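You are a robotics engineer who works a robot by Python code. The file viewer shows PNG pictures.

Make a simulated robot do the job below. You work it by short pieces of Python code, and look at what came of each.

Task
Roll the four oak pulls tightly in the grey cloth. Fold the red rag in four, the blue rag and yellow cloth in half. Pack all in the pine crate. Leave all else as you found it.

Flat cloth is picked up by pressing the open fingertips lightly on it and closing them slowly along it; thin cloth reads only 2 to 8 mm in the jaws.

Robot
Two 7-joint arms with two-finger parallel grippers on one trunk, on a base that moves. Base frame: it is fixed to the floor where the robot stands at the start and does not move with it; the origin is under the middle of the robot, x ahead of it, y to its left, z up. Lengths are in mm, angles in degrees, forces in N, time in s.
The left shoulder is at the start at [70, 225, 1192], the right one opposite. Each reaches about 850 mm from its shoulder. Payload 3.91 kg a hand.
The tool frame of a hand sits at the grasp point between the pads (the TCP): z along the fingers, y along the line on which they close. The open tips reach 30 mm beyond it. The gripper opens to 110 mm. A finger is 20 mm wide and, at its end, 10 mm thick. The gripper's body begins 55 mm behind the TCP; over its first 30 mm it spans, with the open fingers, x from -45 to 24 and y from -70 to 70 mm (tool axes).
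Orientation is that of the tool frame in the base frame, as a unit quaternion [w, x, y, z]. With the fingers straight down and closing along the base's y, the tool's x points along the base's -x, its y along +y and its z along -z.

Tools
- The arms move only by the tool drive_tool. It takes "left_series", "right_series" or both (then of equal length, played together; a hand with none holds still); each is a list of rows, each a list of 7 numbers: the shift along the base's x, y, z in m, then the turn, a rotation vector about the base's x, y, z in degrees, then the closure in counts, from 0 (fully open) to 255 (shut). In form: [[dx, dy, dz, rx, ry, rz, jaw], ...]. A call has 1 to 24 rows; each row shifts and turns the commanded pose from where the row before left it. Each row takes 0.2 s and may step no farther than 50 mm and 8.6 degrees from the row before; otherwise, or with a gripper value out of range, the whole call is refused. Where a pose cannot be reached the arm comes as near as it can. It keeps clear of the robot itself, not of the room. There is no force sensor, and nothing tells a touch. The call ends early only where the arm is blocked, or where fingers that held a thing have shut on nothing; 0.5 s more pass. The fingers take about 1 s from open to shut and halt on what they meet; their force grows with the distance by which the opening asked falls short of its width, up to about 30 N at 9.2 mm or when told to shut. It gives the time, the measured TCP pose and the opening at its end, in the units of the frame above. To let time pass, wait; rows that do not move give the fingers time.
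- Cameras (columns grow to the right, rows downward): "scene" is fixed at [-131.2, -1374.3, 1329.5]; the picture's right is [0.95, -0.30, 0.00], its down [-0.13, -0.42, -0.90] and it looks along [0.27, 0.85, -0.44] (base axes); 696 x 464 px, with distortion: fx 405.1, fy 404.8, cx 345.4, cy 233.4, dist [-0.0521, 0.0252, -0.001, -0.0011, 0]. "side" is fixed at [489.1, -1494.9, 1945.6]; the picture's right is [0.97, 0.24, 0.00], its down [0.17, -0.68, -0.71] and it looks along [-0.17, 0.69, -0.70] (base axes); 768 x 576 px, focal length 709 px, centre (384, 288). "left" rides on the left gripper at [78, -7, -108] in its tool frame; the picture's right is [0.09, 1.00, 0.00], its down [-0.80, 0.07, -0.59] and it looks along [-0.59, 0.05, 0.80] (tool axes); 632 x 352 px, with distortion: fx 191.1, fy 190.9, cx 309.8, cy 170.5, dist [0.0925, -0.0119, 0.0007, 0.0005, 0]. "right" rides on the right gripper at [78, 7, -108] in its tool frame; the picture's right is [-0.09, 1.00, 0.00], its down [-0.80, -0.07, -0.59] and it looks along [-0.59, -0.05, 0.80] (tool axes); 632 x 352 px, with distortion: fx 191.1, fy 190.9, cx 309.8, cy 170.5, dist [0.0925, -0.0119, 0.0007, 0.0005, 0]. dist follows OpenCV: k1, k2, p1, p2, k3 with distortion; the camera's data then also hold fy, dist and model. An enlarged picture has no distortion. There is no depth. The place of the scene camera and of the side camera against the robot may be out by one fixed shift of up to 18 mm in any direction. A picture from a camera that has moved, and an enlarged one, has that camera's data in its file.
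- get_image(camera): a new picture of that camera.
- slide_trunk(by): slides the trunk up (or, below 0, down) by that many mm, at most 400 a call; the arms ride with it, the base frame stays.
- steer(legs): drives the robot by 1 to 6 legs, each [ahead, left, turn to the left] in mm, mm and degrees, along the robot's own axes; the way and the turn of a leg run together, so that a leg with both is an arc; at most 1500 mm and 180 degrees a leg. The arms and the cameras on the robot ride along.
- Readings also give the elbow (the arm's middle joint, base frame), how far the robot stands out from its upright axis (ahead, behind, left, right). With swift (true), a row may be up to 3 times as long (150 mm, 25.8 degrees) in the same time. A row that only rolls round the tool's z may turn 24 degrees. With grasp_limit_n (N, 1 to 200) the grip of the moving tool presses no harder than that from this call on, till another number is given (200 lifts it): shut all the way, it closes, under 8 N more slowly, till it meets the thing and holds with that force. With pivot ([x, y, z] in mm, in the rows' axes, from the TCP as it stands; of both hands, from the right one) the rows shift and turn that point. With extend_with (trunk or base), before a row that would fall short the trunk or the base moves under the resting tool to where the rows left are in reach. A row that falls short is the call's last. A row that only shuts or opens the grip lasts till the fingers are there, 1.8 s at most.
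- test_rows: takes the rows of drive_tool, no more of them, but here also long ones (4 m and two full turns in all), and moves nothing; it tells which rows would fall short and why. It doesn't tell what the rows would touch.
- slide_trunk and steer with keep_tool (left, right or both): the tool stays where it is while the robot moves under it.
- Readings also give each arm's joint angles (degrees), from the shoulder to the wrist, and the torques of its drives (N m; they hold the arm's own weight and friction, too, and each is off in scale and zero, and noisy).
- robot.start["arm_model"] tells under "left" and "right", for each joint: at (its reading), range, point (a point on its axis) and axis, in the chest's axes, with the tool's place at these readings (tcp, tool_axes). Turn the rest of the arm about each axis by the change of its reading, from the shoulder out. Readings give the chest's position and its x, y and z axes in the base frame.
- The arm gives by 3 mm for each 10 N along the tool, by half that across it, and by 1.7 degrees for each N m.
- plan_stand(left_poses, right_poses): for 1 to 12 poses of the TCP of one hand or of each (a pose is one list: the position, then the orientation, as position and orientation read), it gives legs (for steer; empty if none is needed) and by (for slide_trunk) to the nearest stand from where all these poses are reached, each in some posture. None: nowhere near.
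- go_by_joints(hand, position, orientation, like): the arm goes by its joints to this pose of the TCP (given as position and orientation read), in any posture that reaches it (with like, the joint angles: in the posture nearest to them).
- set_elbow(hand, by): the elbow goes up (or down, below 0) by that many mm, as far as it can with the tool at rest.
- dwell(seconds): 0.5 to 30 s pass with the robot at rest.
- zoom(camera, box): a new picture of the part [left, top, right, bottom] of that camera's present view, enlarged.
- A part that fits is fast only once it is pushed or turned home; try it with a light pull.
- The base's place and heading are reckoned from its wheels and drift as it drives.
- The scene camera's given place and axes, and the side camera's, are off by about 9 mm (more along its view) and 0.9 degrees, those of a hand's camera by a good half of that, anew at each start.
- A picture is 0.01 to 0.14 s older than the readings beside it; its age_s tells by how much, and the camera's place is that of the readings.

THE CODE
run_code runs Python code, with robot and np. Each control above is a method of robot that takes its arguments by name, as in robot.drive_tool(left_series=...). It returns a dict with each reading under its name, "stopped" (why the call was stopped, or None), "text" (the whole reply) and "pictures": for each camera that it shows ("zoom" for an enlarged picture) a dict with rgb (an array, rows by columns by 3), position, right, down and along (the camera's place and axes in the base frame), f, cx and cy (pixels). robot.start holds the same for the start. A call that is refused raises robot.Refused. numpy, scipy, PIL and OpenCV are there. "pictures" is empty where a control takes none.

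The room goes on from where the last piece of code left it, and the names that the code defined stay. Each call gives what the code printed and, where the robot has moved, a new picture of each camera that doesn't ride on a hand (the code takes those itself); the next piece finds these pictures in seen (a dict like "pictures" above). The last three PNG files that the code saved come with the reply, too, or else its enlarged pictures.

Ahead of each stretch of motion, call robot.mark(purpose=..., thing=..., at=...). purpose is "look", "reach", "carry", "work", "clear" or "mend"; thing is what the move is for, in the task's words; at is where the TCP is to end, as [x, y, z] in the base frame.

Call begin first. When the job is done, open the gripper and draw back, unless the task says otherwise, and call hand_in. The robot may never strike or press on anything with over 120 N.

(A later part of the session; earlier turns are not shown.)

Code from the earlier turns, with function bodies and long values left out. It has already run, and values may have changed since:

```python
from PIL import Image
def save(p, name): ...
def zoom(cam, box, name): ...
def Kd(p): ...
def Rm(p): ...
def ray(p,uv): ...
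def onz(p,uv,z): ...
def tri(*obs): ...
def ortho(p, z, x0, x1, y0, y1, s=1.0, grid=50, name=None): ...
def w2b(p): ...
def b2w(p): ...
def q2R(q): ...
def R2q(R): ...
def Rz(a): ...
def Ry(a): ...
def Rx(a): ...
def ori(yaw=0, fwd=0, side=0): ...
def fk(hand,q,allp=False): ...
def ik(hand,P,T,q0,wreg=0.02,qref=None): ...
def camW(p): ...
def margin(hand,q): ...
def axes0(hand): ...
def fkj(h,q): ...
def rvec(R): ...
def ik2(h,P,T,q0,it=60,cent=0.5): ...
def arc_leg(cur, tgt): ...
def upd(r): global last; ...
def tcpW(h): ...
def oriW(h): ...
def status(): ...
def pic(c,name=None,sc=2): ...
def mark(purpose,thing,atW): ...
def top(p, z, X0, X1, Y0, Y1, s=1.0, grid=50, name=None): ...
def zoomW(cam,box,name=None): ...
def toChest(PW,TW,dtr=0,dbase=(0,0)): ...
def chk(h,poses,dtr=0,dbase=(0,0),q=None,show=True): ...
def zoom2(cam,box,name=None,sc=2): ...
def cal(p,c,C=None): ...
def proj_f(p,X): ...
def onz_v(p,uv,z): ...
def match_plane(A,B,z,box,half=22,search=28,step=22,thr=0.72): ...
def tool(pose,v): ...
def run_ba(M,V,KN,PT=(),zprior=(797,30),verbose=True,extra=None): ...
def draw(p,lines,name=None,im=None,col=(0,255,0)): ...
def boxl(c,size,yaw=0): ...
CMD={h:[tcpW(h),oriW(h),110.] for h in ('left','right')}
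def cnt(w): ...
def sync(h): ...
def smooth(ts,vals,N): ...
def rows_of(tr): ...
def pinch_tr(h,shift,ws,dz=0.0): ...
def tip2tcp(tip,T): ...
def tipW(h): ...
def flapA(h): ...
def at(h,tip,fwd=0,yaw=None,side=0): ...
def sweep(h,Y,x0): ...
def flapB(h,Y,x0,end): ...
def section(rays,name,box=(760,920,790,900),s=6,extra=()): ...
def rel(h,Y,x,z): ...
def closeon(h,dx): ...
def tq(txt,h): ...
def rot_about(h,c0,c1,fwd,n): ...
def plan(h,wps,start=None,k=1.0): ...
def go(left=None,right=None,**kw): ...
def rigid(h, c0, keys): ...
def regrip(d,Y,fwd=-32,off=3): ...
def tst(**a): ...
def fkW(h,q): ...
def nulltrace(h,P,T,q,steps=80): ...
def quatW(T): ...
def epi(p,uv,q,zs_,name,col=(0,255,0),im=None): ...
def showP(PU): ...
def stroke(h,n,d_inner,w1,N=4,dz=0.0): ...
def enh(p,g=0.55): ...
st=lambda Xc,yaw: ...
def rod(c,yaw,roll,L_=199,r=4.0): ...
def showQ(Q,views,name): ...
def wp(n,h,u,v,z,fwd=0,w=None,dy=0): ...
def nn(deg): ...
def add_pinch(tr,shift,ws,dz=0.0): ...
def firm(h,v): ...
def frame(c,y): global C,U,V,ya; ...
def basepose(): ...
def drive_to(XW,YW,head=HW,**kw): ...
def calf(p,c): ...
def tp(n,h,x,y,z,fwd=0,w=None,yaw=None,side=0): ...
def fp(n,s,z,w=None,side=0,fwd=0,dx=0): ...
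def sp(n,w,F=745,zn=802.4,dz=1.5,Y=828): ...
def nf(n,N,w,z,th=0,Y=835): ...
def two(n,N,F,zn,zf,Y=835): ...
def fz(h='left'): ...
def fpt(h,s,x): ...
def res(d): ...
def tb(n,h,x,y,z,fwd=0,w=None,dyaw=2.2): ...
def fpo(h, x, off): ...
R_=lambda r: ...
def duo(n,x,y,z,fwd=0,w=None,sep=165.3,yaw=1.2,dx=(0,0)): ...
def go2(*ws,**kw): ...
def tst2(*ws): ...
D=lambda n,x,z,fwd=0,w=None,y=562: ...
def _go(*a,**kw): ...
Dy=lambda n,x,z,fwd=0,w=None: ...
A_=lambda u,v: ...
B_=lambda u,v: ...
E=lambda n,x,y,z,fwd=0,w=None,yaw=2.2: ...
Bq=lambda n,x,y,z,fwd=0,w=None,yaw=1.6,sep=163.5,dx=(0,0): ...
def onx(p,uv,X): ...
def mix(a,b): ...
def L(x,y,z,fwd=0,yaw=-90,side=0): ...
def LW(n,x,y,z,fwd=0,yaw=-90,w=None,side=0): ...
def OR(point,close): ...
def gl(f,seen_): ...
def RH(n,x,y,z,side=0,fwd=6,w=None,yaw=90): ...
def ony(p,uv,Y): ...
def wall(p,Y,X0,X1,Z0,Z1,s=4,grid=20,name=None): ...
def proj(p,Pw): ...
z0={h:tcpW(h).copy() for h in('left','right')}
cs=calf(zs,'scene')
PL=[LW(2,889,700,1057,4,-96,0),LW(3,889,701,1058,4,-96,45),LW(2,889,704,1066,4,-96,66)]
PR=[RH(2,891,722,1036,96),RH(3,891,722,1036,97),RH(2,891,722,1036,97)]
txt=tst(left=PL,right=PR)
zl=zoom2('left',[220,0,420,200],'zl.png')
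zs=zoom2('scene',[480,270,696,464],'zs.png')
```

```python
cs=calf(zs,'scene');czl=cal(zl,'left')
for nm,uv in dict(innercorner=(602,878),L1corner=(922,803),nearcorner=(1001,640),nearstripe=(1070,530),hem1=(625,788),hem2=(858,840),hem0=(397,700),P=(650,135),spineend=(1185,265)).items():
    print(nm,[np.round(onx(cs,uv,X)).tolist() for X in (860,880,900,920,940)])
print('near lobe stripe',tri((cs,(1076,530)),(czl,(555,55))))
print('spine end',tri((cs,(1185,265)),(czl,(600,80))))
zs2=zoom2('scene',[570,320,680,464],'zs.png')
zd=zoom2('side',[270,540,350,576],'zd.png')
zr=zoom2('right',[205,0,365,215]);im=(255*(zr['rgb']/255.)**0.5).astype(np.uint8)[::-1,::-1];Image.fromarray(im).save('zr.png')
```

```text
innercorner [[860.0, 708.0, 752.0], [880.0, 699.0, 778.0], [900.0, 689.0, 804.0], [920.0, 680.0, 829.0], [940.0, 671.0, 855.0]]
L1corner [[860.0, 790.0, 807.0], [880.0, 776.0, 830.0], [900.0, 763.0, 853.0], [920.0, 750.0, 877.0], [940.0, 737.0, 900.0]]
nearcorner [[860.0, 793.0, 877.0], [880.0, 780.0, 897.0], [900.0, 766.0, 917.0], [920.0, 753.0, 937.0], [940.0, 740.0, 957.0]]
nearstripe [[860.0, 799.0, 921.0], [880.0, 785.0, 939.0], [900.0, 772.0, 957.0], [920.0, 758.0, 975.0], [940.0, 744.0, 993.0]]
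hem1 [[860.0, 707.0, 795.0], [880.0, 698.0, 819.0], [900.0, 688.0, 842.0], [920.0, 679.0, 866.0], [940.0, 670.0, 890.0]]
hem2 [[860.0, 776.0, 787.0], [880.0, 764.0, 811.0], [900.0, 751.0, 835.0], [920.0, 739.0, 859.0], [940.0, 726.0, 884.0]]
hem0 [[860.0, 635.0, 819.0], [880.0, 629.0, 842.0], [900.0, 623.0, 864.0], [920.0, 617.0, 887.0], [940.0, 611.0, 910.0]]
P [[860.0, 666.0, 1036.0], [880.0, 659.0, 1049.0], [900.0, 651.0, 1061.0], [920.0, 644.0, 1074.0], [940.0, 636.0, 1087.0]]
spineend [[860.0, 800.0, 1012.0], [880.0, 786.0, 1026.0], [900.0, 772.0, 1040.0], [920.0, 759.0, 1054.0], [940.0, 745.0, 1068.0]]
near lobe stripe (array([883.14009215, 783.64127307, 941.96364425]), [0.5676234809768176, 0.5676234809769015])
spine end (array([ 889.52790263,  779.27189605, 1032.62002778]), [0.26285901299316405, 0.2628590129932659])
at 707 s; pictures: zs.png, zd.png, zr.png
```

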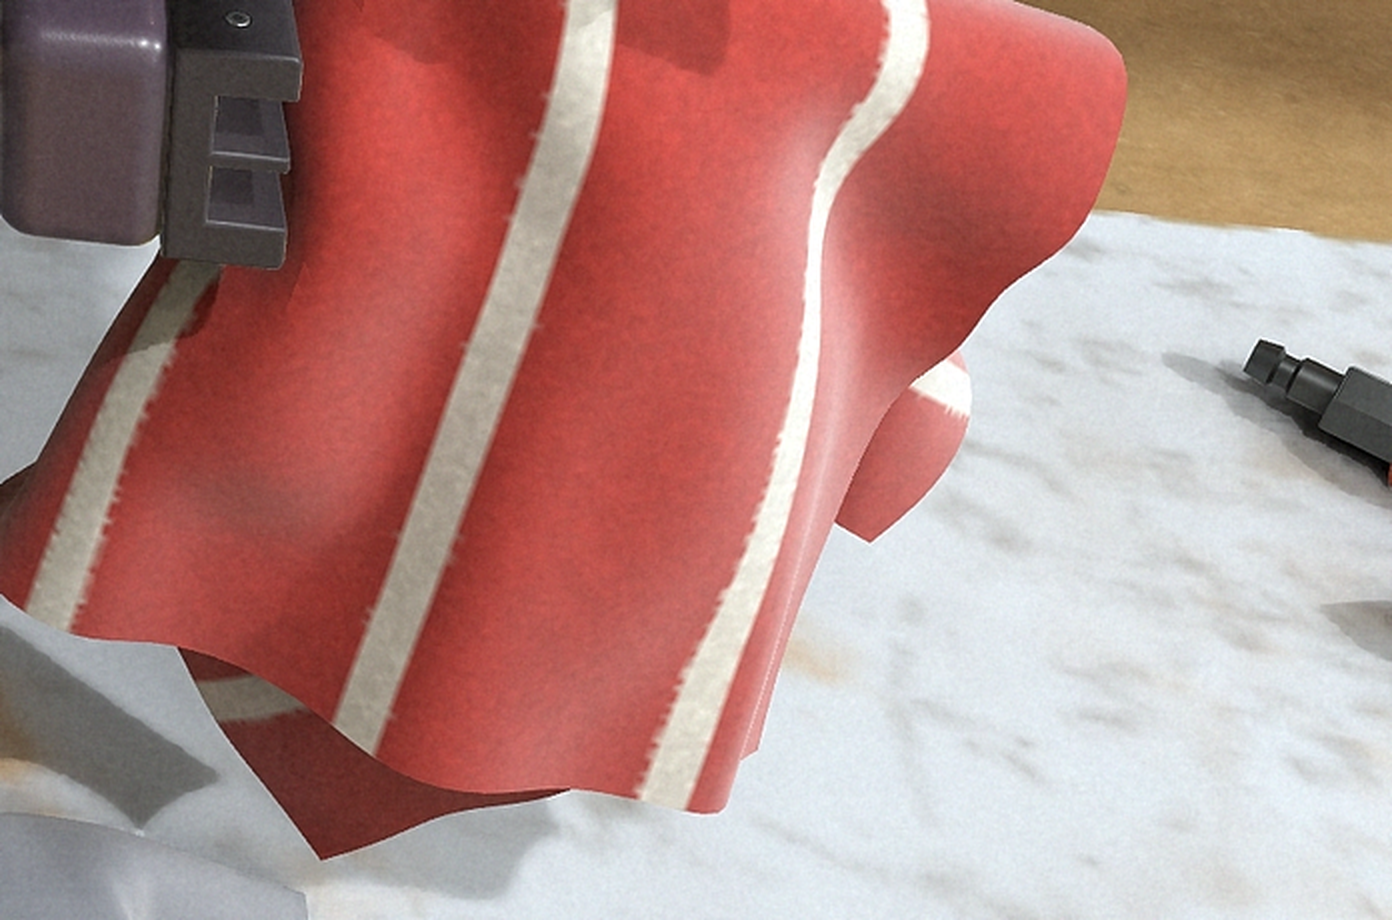

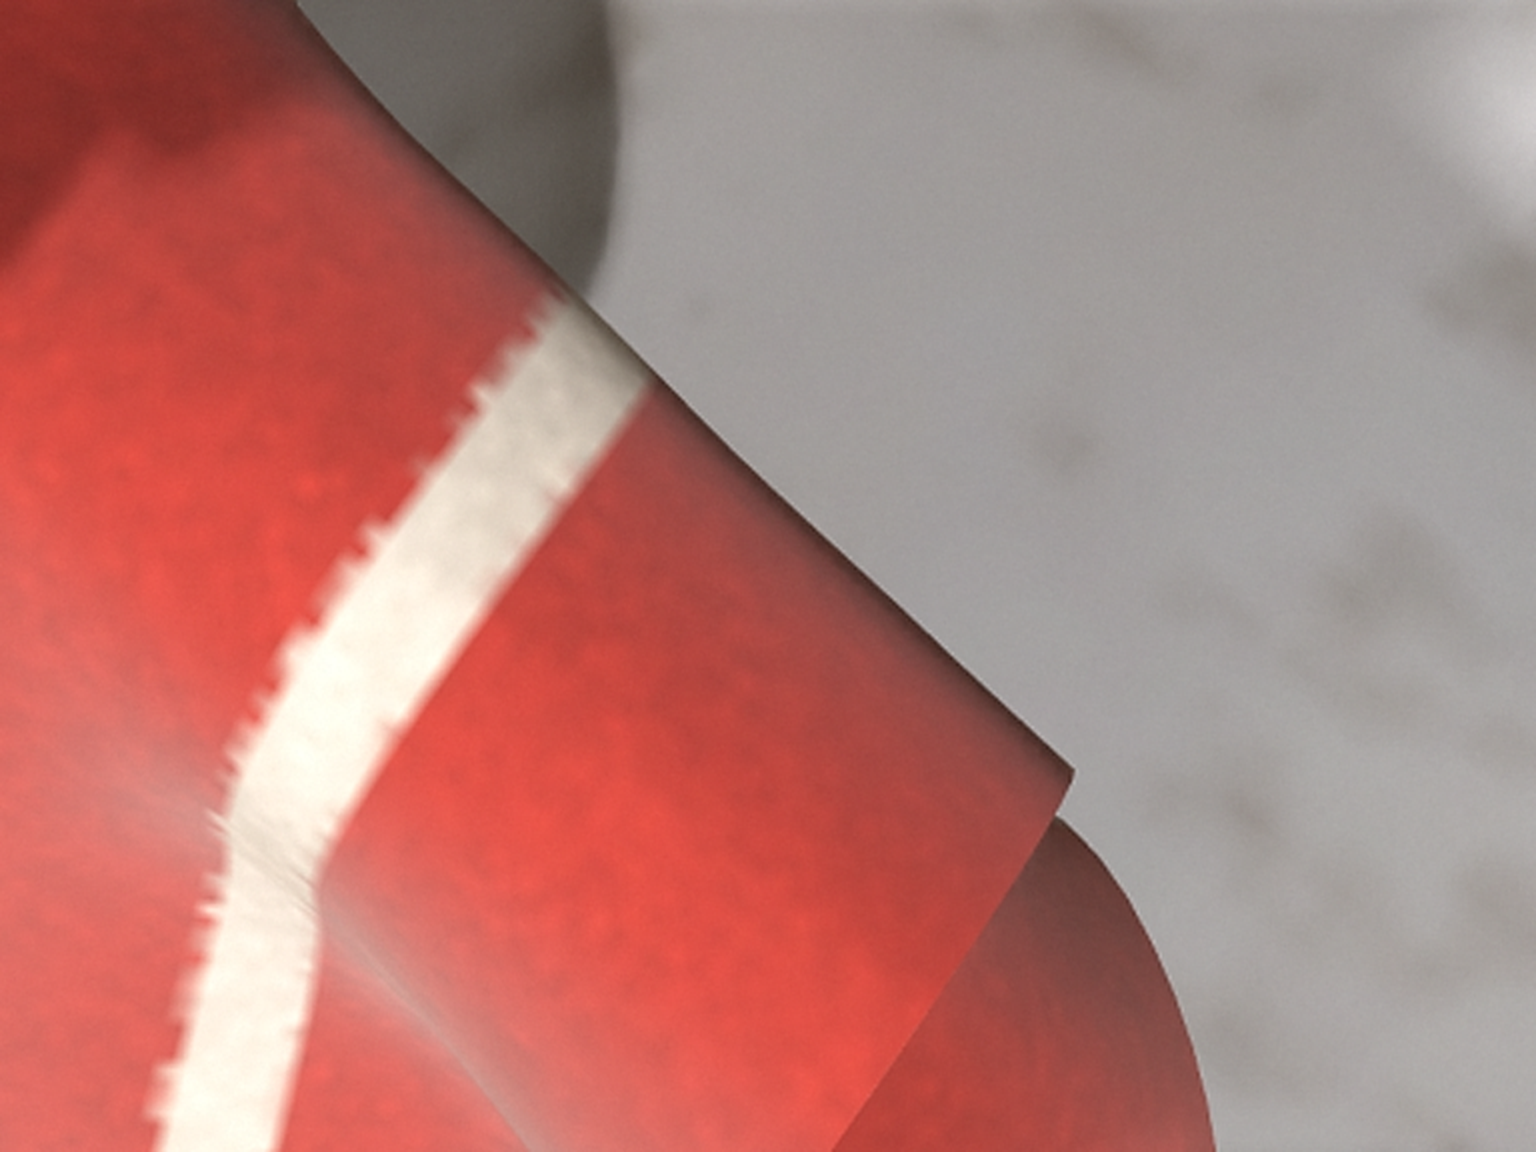

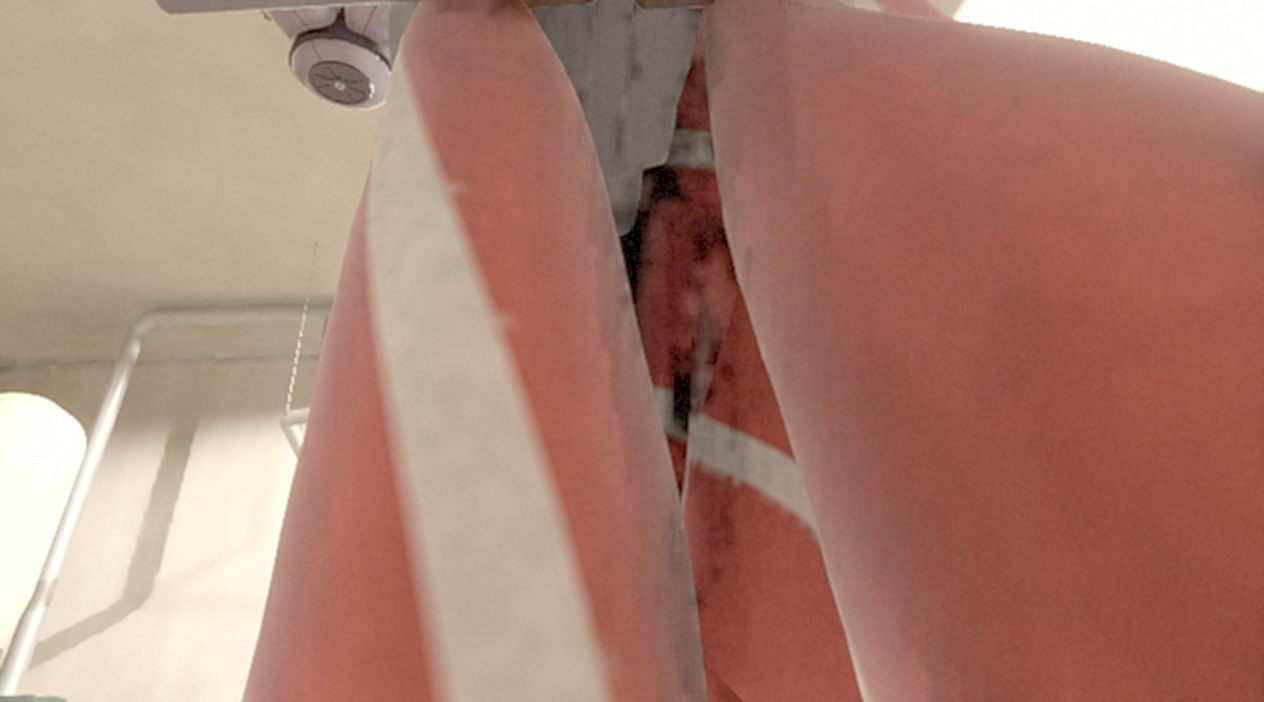

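```python
PL=[LW(2.5,886,667,1066,4,-96,66)]
txt=tst(left=PL+[LW(2,886,667,1046,4,-96,66)]);print(txt);assert txt.startswith('every row')
mark('mend','red rag',L(886,667,1047,4,-96)[0])
go(left=PL)
zl=zoom2('left',[240,90,400,200],'zl.png')
zs=zoom2('scene',[505,270,615,340],'zs.png')
zd=zoom2('side',[205,490,305,565],'zd.png')
cs=calf(zs,'scene');czl=cal(zl,'left')
```

```text
every row is in reach
left t 708.1 [ 883.5  668.2 1096.2] off [-0.4  1.2  0.3] rot [-0.3  0.1  0. ] w 66.0 q [102, 58, -113, 140, -76, -9, 73] tq [11.27, -0.13, 7.79, 0.73, -0.02, 0.02, -0.02]
at 709 s; pictures: scene, side, zl.png, zs.png, zd.png
```

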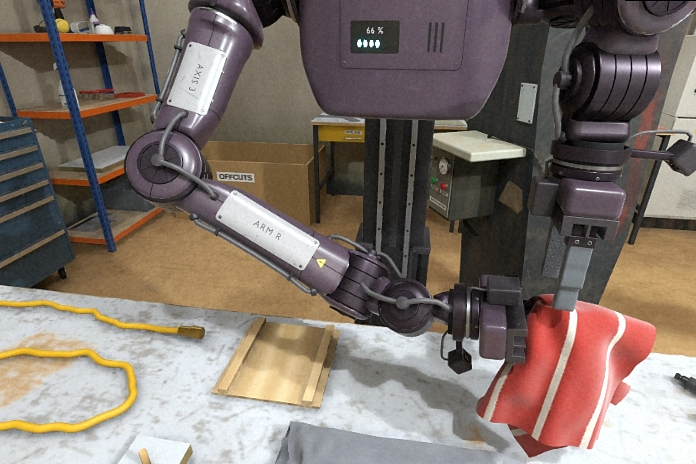

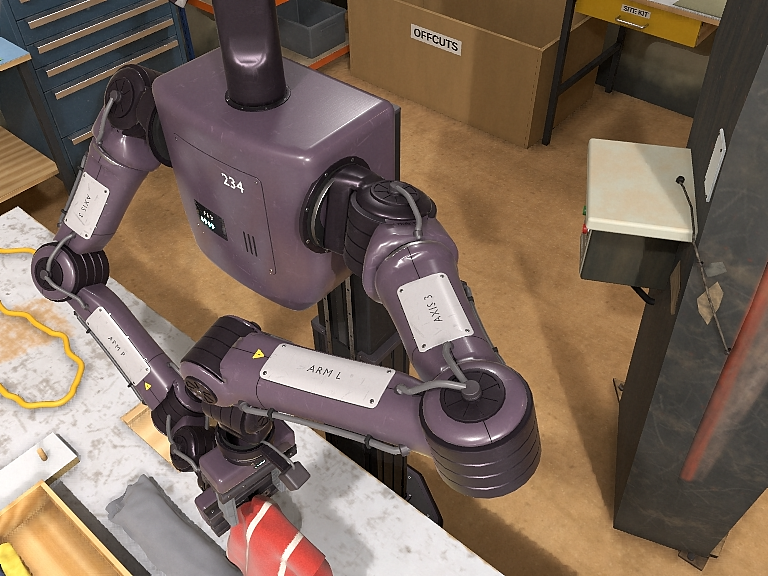

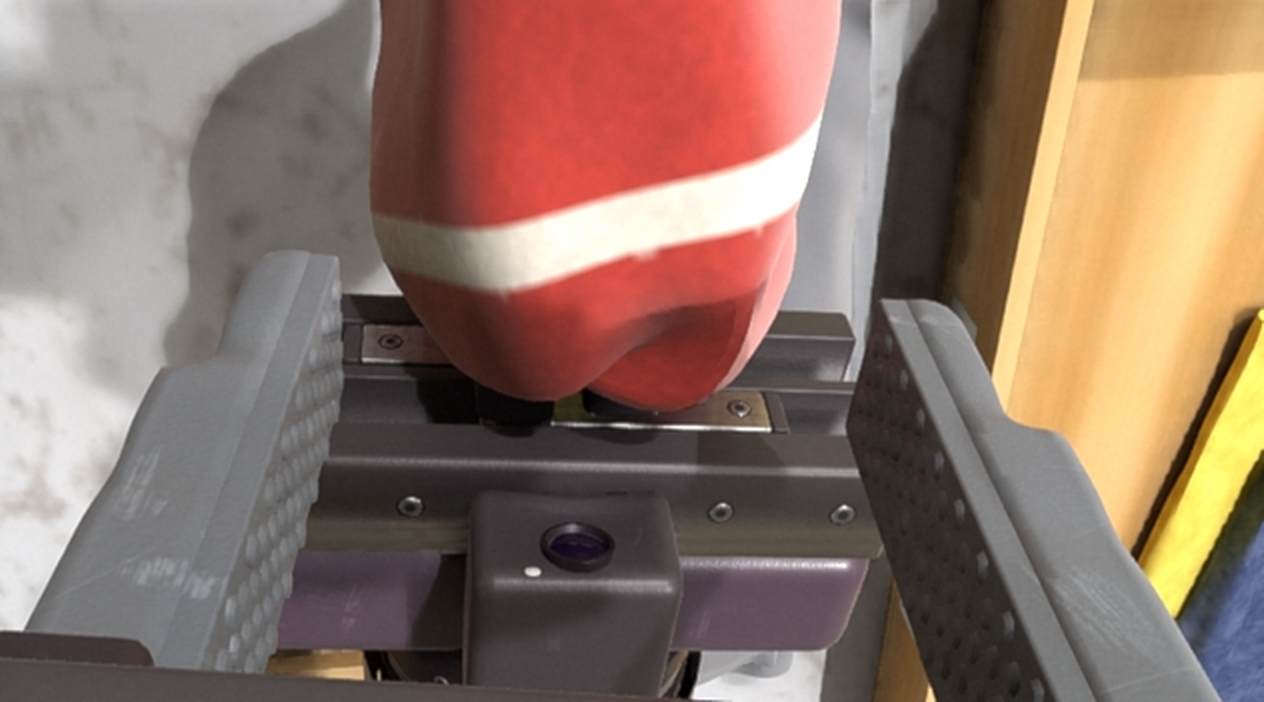

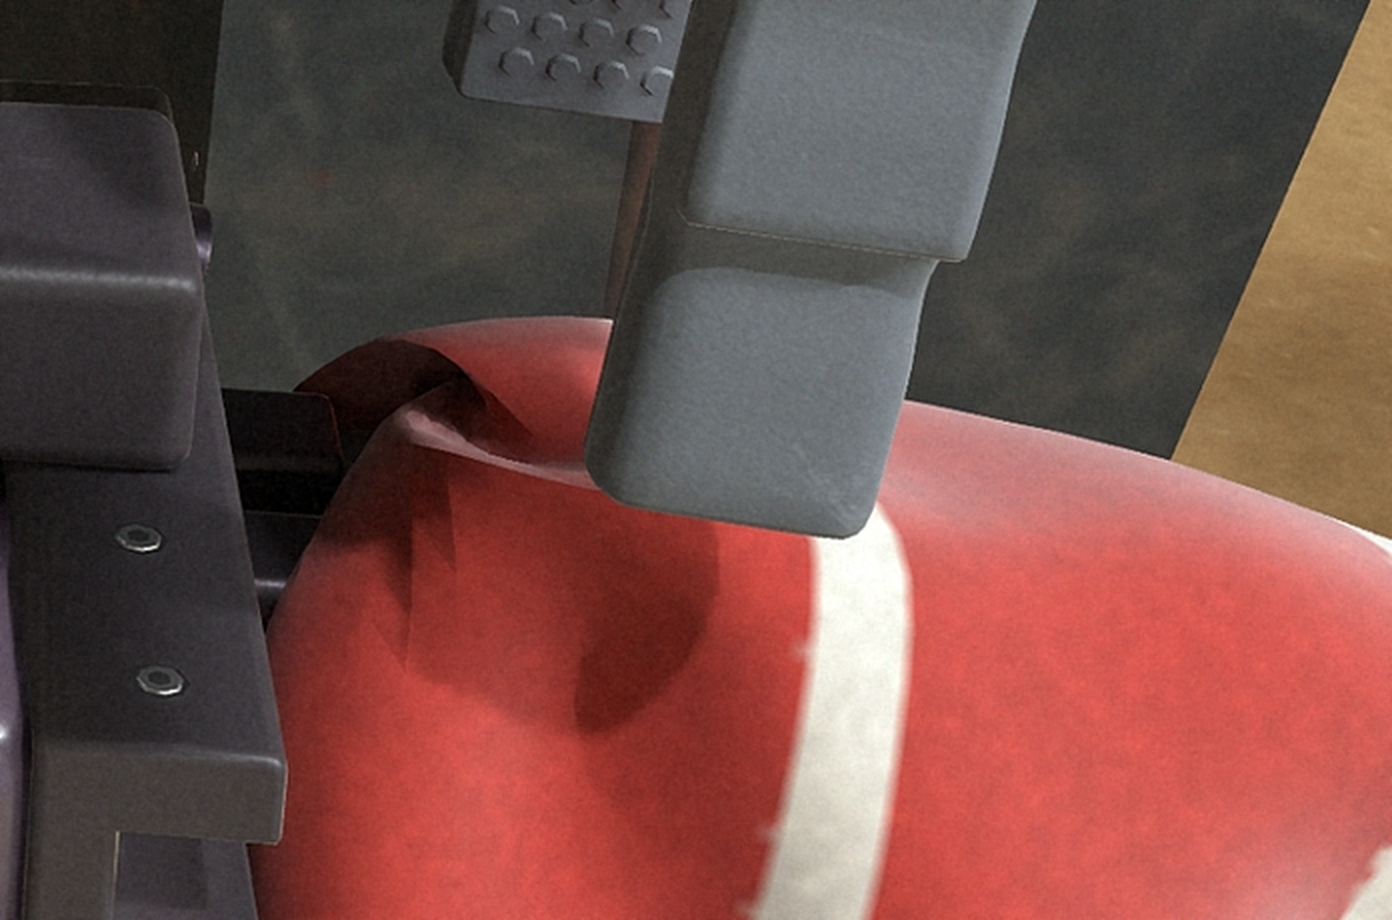

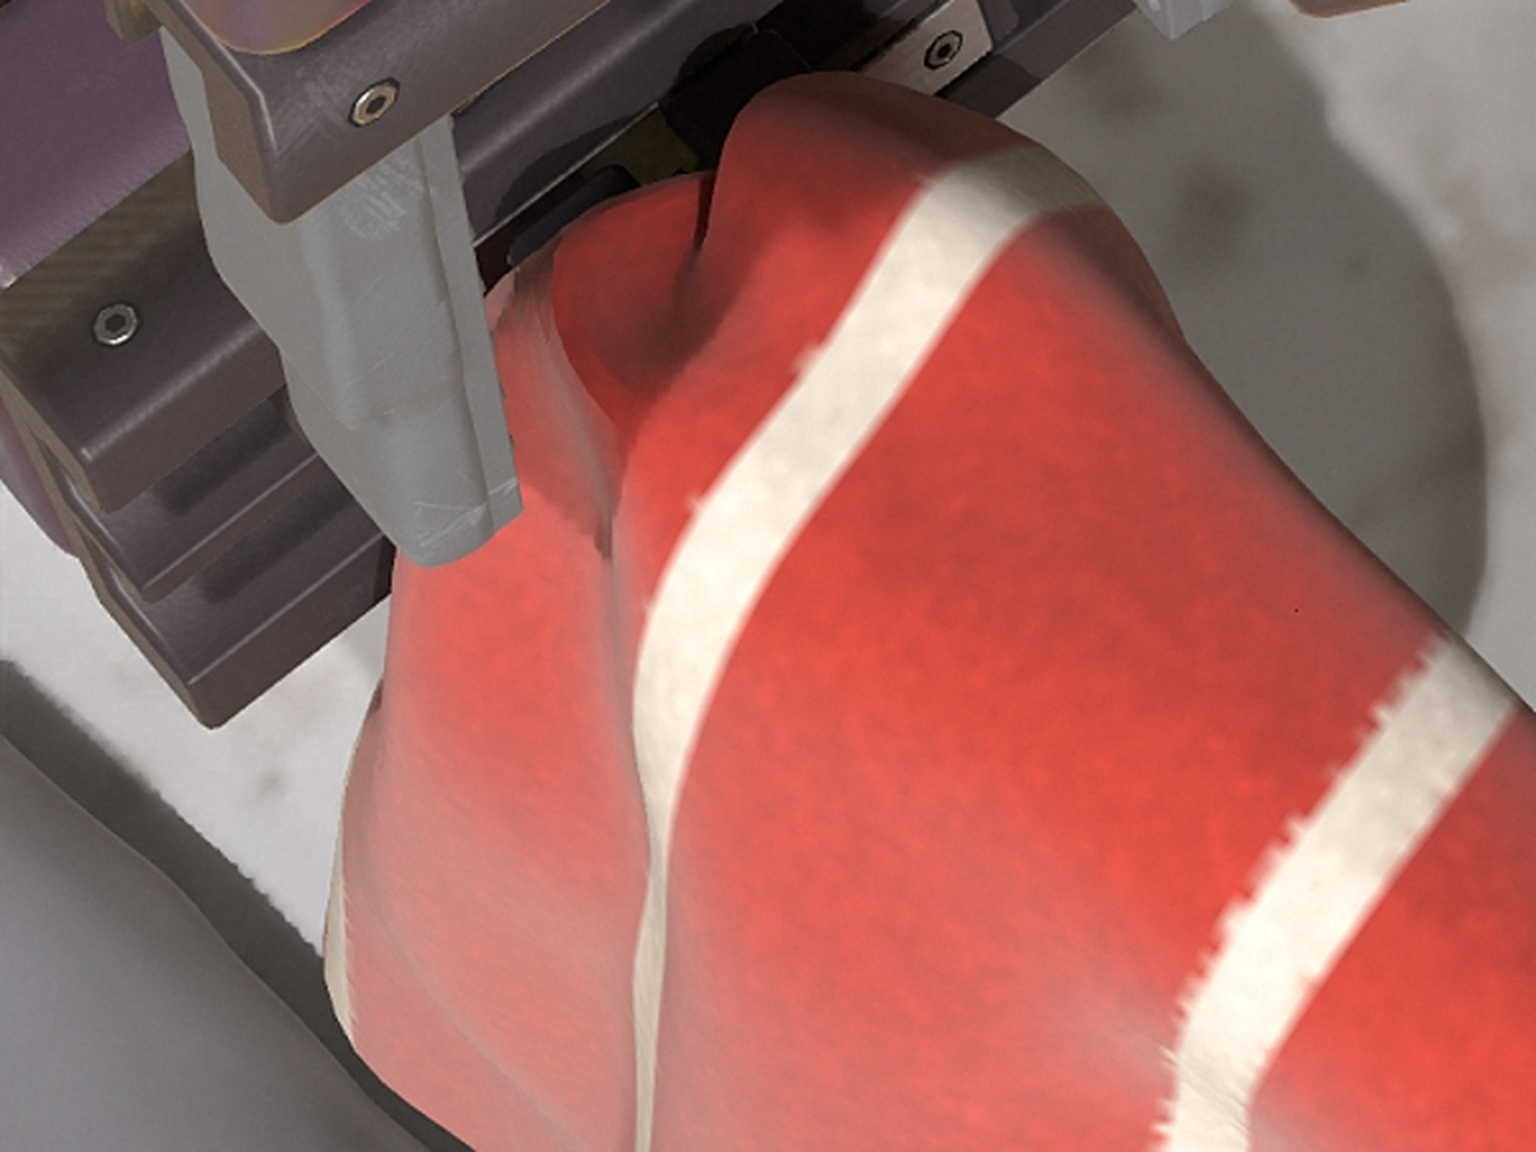

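```python
cd=calf(zd,'side')
print('near hump',tri((czl,(540,400)),(cs,(385,342))))
print('far hump',tri((czl,(670,408)),(cs,(410,425))))
print('stripe apex side+left',tri((czl,(510,260)),(cd,(1000,180))))
print('stripe far shoulder',tri((czl,(790,185)),(cs,(860,560))), tri((czl,(790,185)),(cd,(675,640))))
print('dimple',tri((czl,(625,355)),(cd,(700,255))))
print('left far tip check',np.round(onx(cs,(735,527),886+43)),np.round(tipW('left'),1),np.round(tipW('right'),1))
for Y in (660,670,680,690): 
    T=oriW('right');t=tipW('right');s=(Y-t[1])/T[1,2];print(Y,np.round(t+s*T[:,2],1))
```

```text
near hump (array([ 879.34110651,  650.4848764 , 1051.68208562]), [0.4779278424436057, 0.47792784244351055])
far hump (array([ 897.64459208,  648.58448402, 1054.00933642]), [0.41362060468191536, 0.41362060468170225])
stripe apex side+left (array([ 875.48363208,  681.69833691, 1070.9795505 ]), [0.024391434559911735, 0.0243914345597916])
stripe far shoulder (array([ 912.08229603,  681.98478517, 1054.12590133]), [0.34569888019412937, 0.3456988801937642]) (array([ 915.04940474,  678.02528457, 1042.72817181]), [0.526086326471226, 0.5260863264714201])
dimple (array([ 891.60077557,  656.59346305, 1050.52788583]), [0.3815528151430225, 0.38155281514282585])
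left far tip check [ 929.  664. 1068.] [ 885.6  668.  1066.3] [ 891.4  723.6 1035.5]
660 [ 884.8  660.  1028.2]
670 [ 885.8  670.  1029.3]
680 [ 886.8  680.  1030.5]
690 [ 887.9  690.  1031.6]
at 709 s; pictures: none, as the robot has not moved
```

```python
PL=[LW(2.5,886,660.5,1044.2,3,-96,66),LW(1,886,660.5,1044.2,3,-96,58)]
PL2=[LW(4,886,660.5,1044.2,3,-96,0)]
txt=tst(left=PL+PL2);print(txt);assert txt.startswith('every row')
go(left=PL+PL2)
print(status())
zl=zoom2('left',[220,20,420,200],'zl.png')
zd=zoom2('side',[205,490,305,565],'zd.png')
zs=zoom2('scene',[480,270,696,464],'zs.png')
```

```text
every row is in reach
left t 712.4 [ 883.2  660.  1076.8] off [-1.2 -0.5  2.6] rot [-0.2  0.2 -0.2] w 5.2 q [99, 54, -114, 138, -74, -11, 73] tq [10.63, 0.22, 5.59, -0.8, -0.58, -0.91, -0.02]
t 712.4 stopped None baseW [577.2 463.7] head -113.5 chest z 1396.3
left [ 883.2  660.  1076.8] z [ 0.049 -0.004 -0.999] y [ 0.993 -0.108  0.049] w 5.2 q [98.9, 54.5, -113.6, 137.7, -74.4, -11.4, 72.9]
right [ 889.7  693.4 1030.4] z [0.104 0.988 0.115] y [-0.995  0.103  0.013] w 0.0 q [37.9, 15.4, -105.0, 83.9, 26.5, 21.2, 43.8]
None
at 715 s; pictures: scene, side, zl.png, zd.png, zs.png
```

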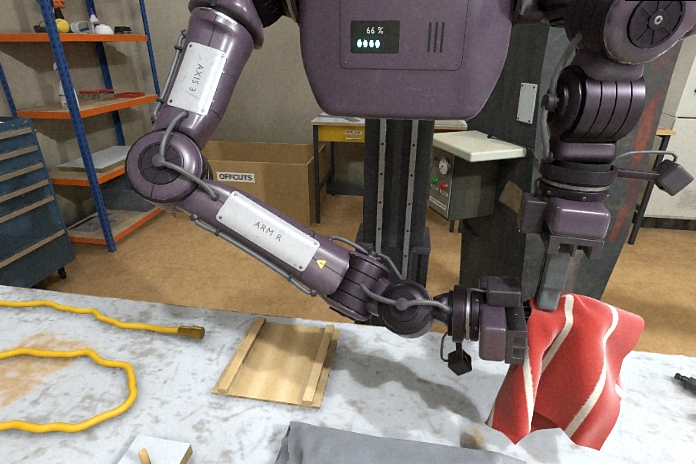

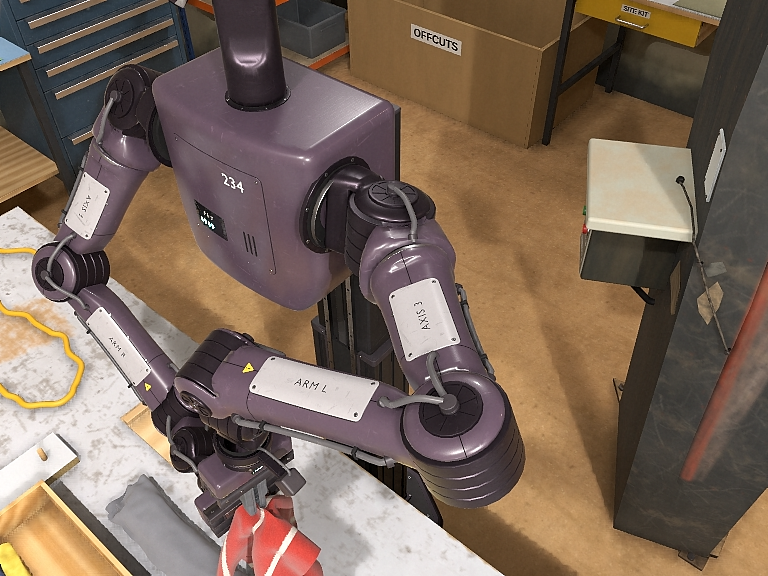

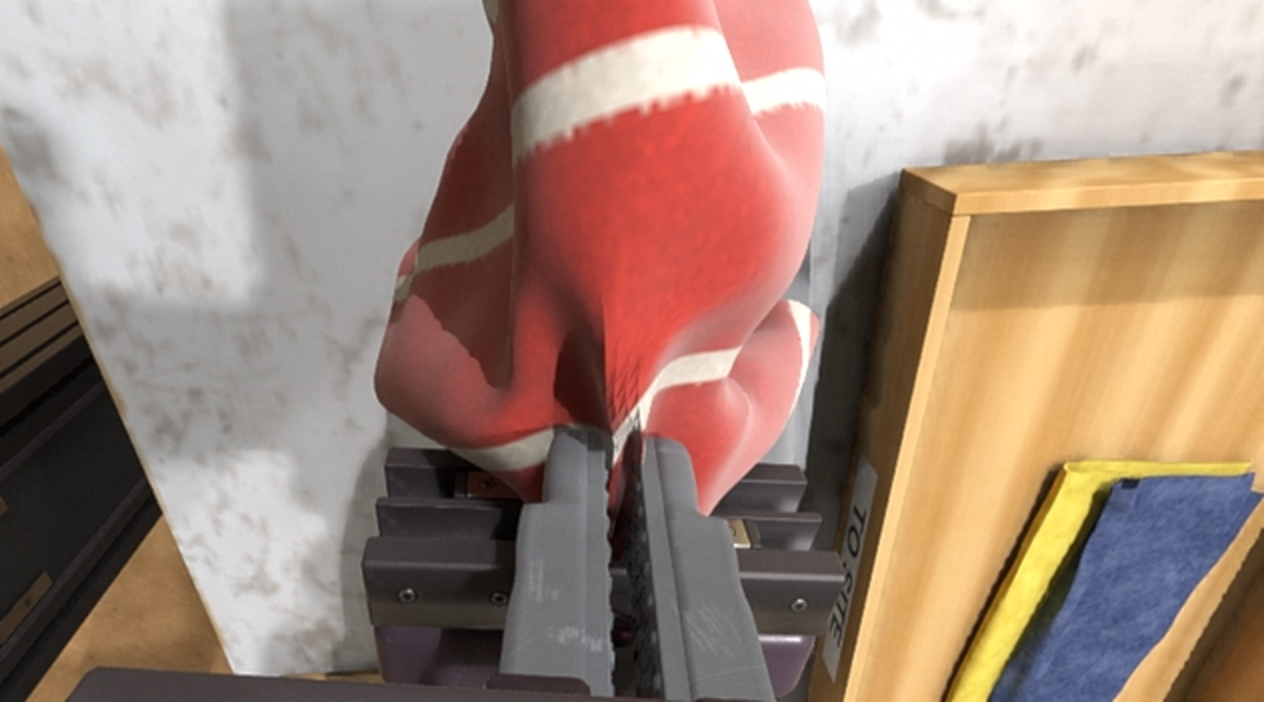

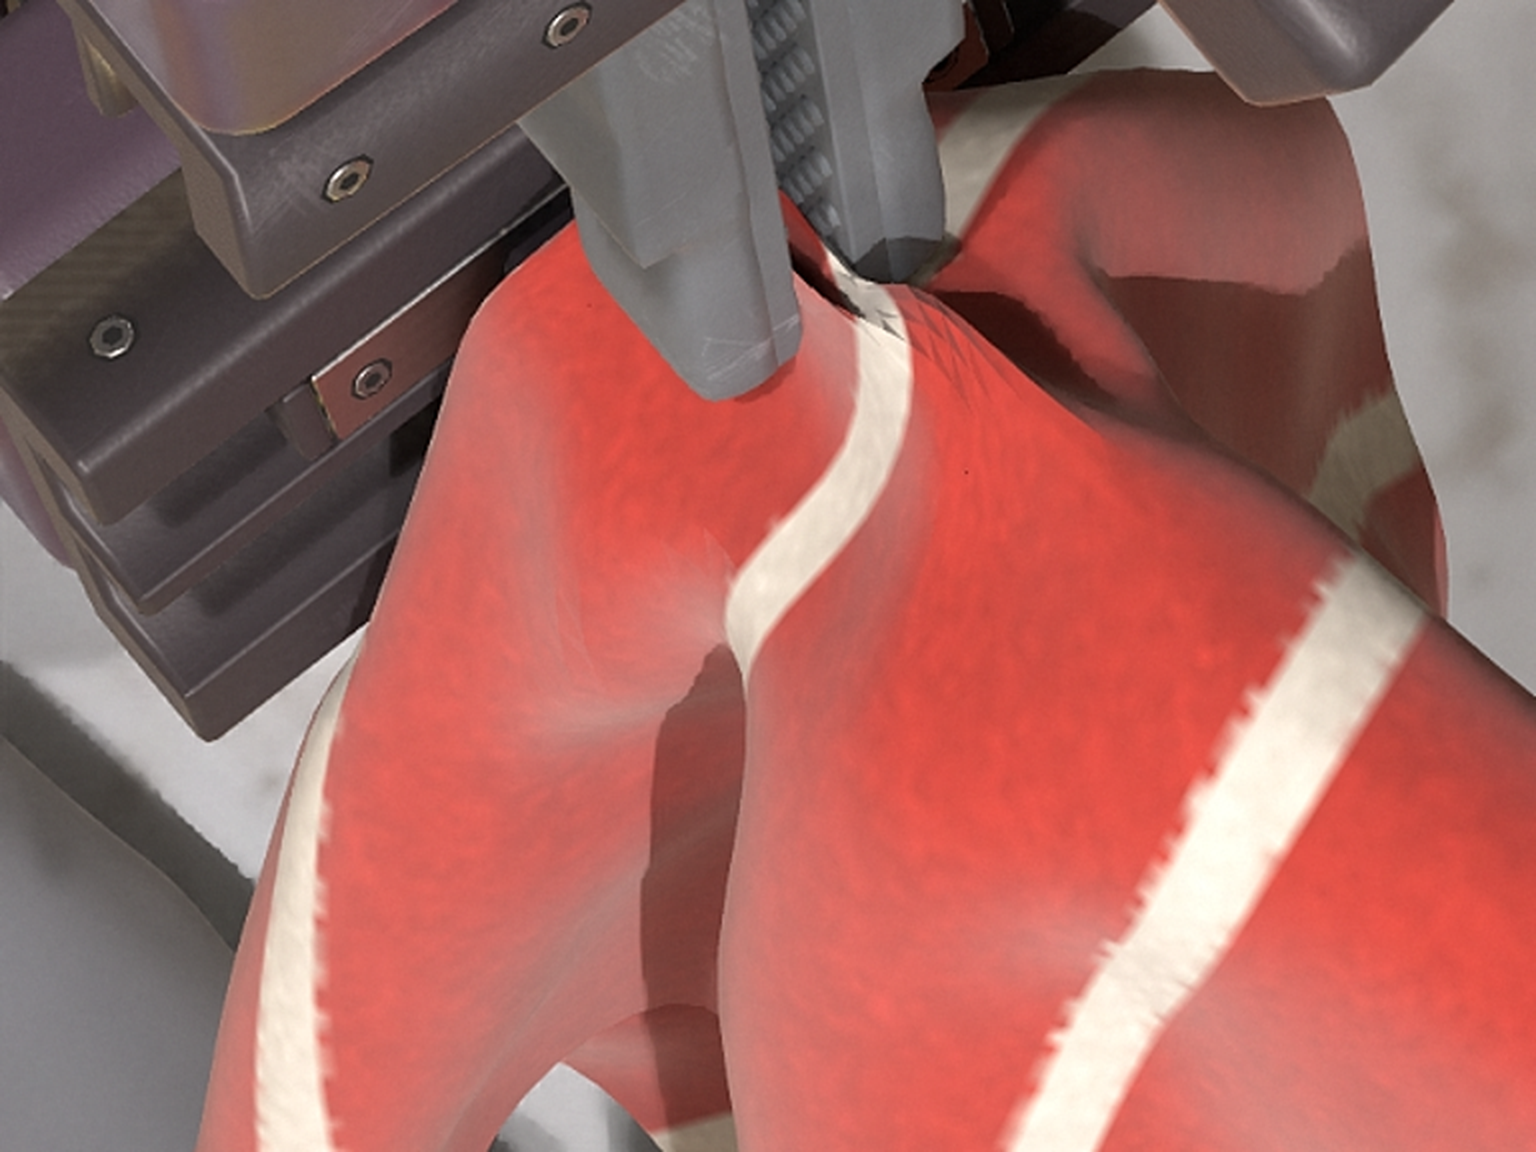

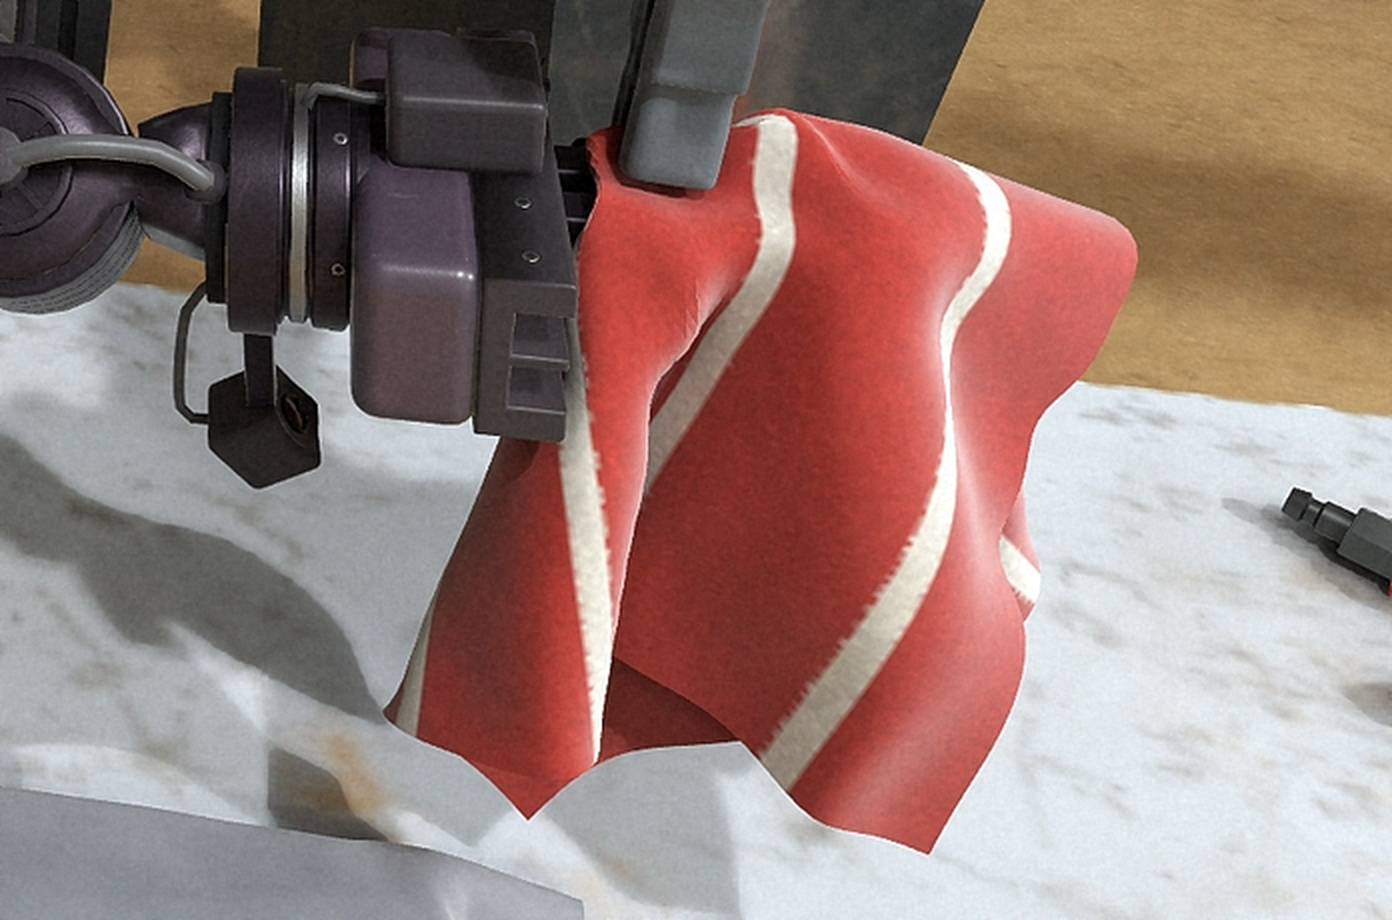

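```python
PR=[RH(1.6,890,718,1020,91),RH(2,887,702,992,79),RH(2.2,882,668,965,72),RH(2.2,876,615,945,70),RH(2,870,565,938,70)]
PL=[LW(1.6,886,662,1048,3,-96,None,-3),LW(2,886,668,1054,3,-96,None,-11),LW(2.2,886,678,1062,3,-96,None,-19),LW(2.2,886,686,1067,3,-96,None,-25),LW(2,886,688,1068,3,-96,None,-27)]
txt=tst(left=PL,right=PR);print(txt);chk('left',[(p[1],p[2]) for p in PL]);assert txt.startswith('every row')
mark('mend','red rag',PR[-1][1])
go(left=PL,right=PR)
zl=zoom2('left',[220,20,420,200],'zl.png')
zr=zoom2('right',[200,0,400,200]);im=(255*(zr['rgb']/255.)**0.6).astype(np.uint8)[::-1,::-1];Image.fromarray(im).save('zr.png')
zs=zoom2('scene',[480,270,696,464],'zs.png')
```

```text
every row is in reach
left [ 884.  664. 1078.] err 0 worst 0 margin 7 [  96.   59. -111.  137.  -74.  -11.   69.] elbow [238. 474.  11.]
left [ 884.  674. 1083.] err 0 worst 0 margin 6 [  87.   71. -100.  138.  -71.   -8.   56.] elbow [180. 506. -11.]
left [ 884.  688. 1090.] err 0 worst 0 margin 7 [ 74.  82. -88. 137. -66.  -2.  45.] elbow [126. 522. -16.]
left [ 884.  699. 1094.] err 0 worst 0 margin 8 [ 63.  88. -78. 136. -61.   5.  38.] elbow [ 94. 527. -10.]
left [ 884.  702. 1095.] err 0 worst 0 margin 9 [ 55.  90. -70. 135. -59.   7.  36.] elbow [ 86. 528.  -6.]
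left t 717.1 [ 884.7  702.8 1095. ] off [0.3 1.1 0.3] rot [-0.3 -0.3  0.1] w 4.0 q [98, 91, -113, 135, -59, 7, 35] tq [6.12, -1.33, 7.91, 1.21, 0.82, 0.13, 0.1]
right t 717.1 [866.5 537.8 947.8] off [-0.4  0.9 -0.4] rot [-0.1 -0.1 -0.1] w 0.0 q [47, 40, -116, 103, 16, 8, 37] tq [13.13, 1.22, 4.89, 9.05, 1.56, 0.87, -0.05]
at 719 s; pictures: scene, side, zl.png, zr.png, zs.png
```

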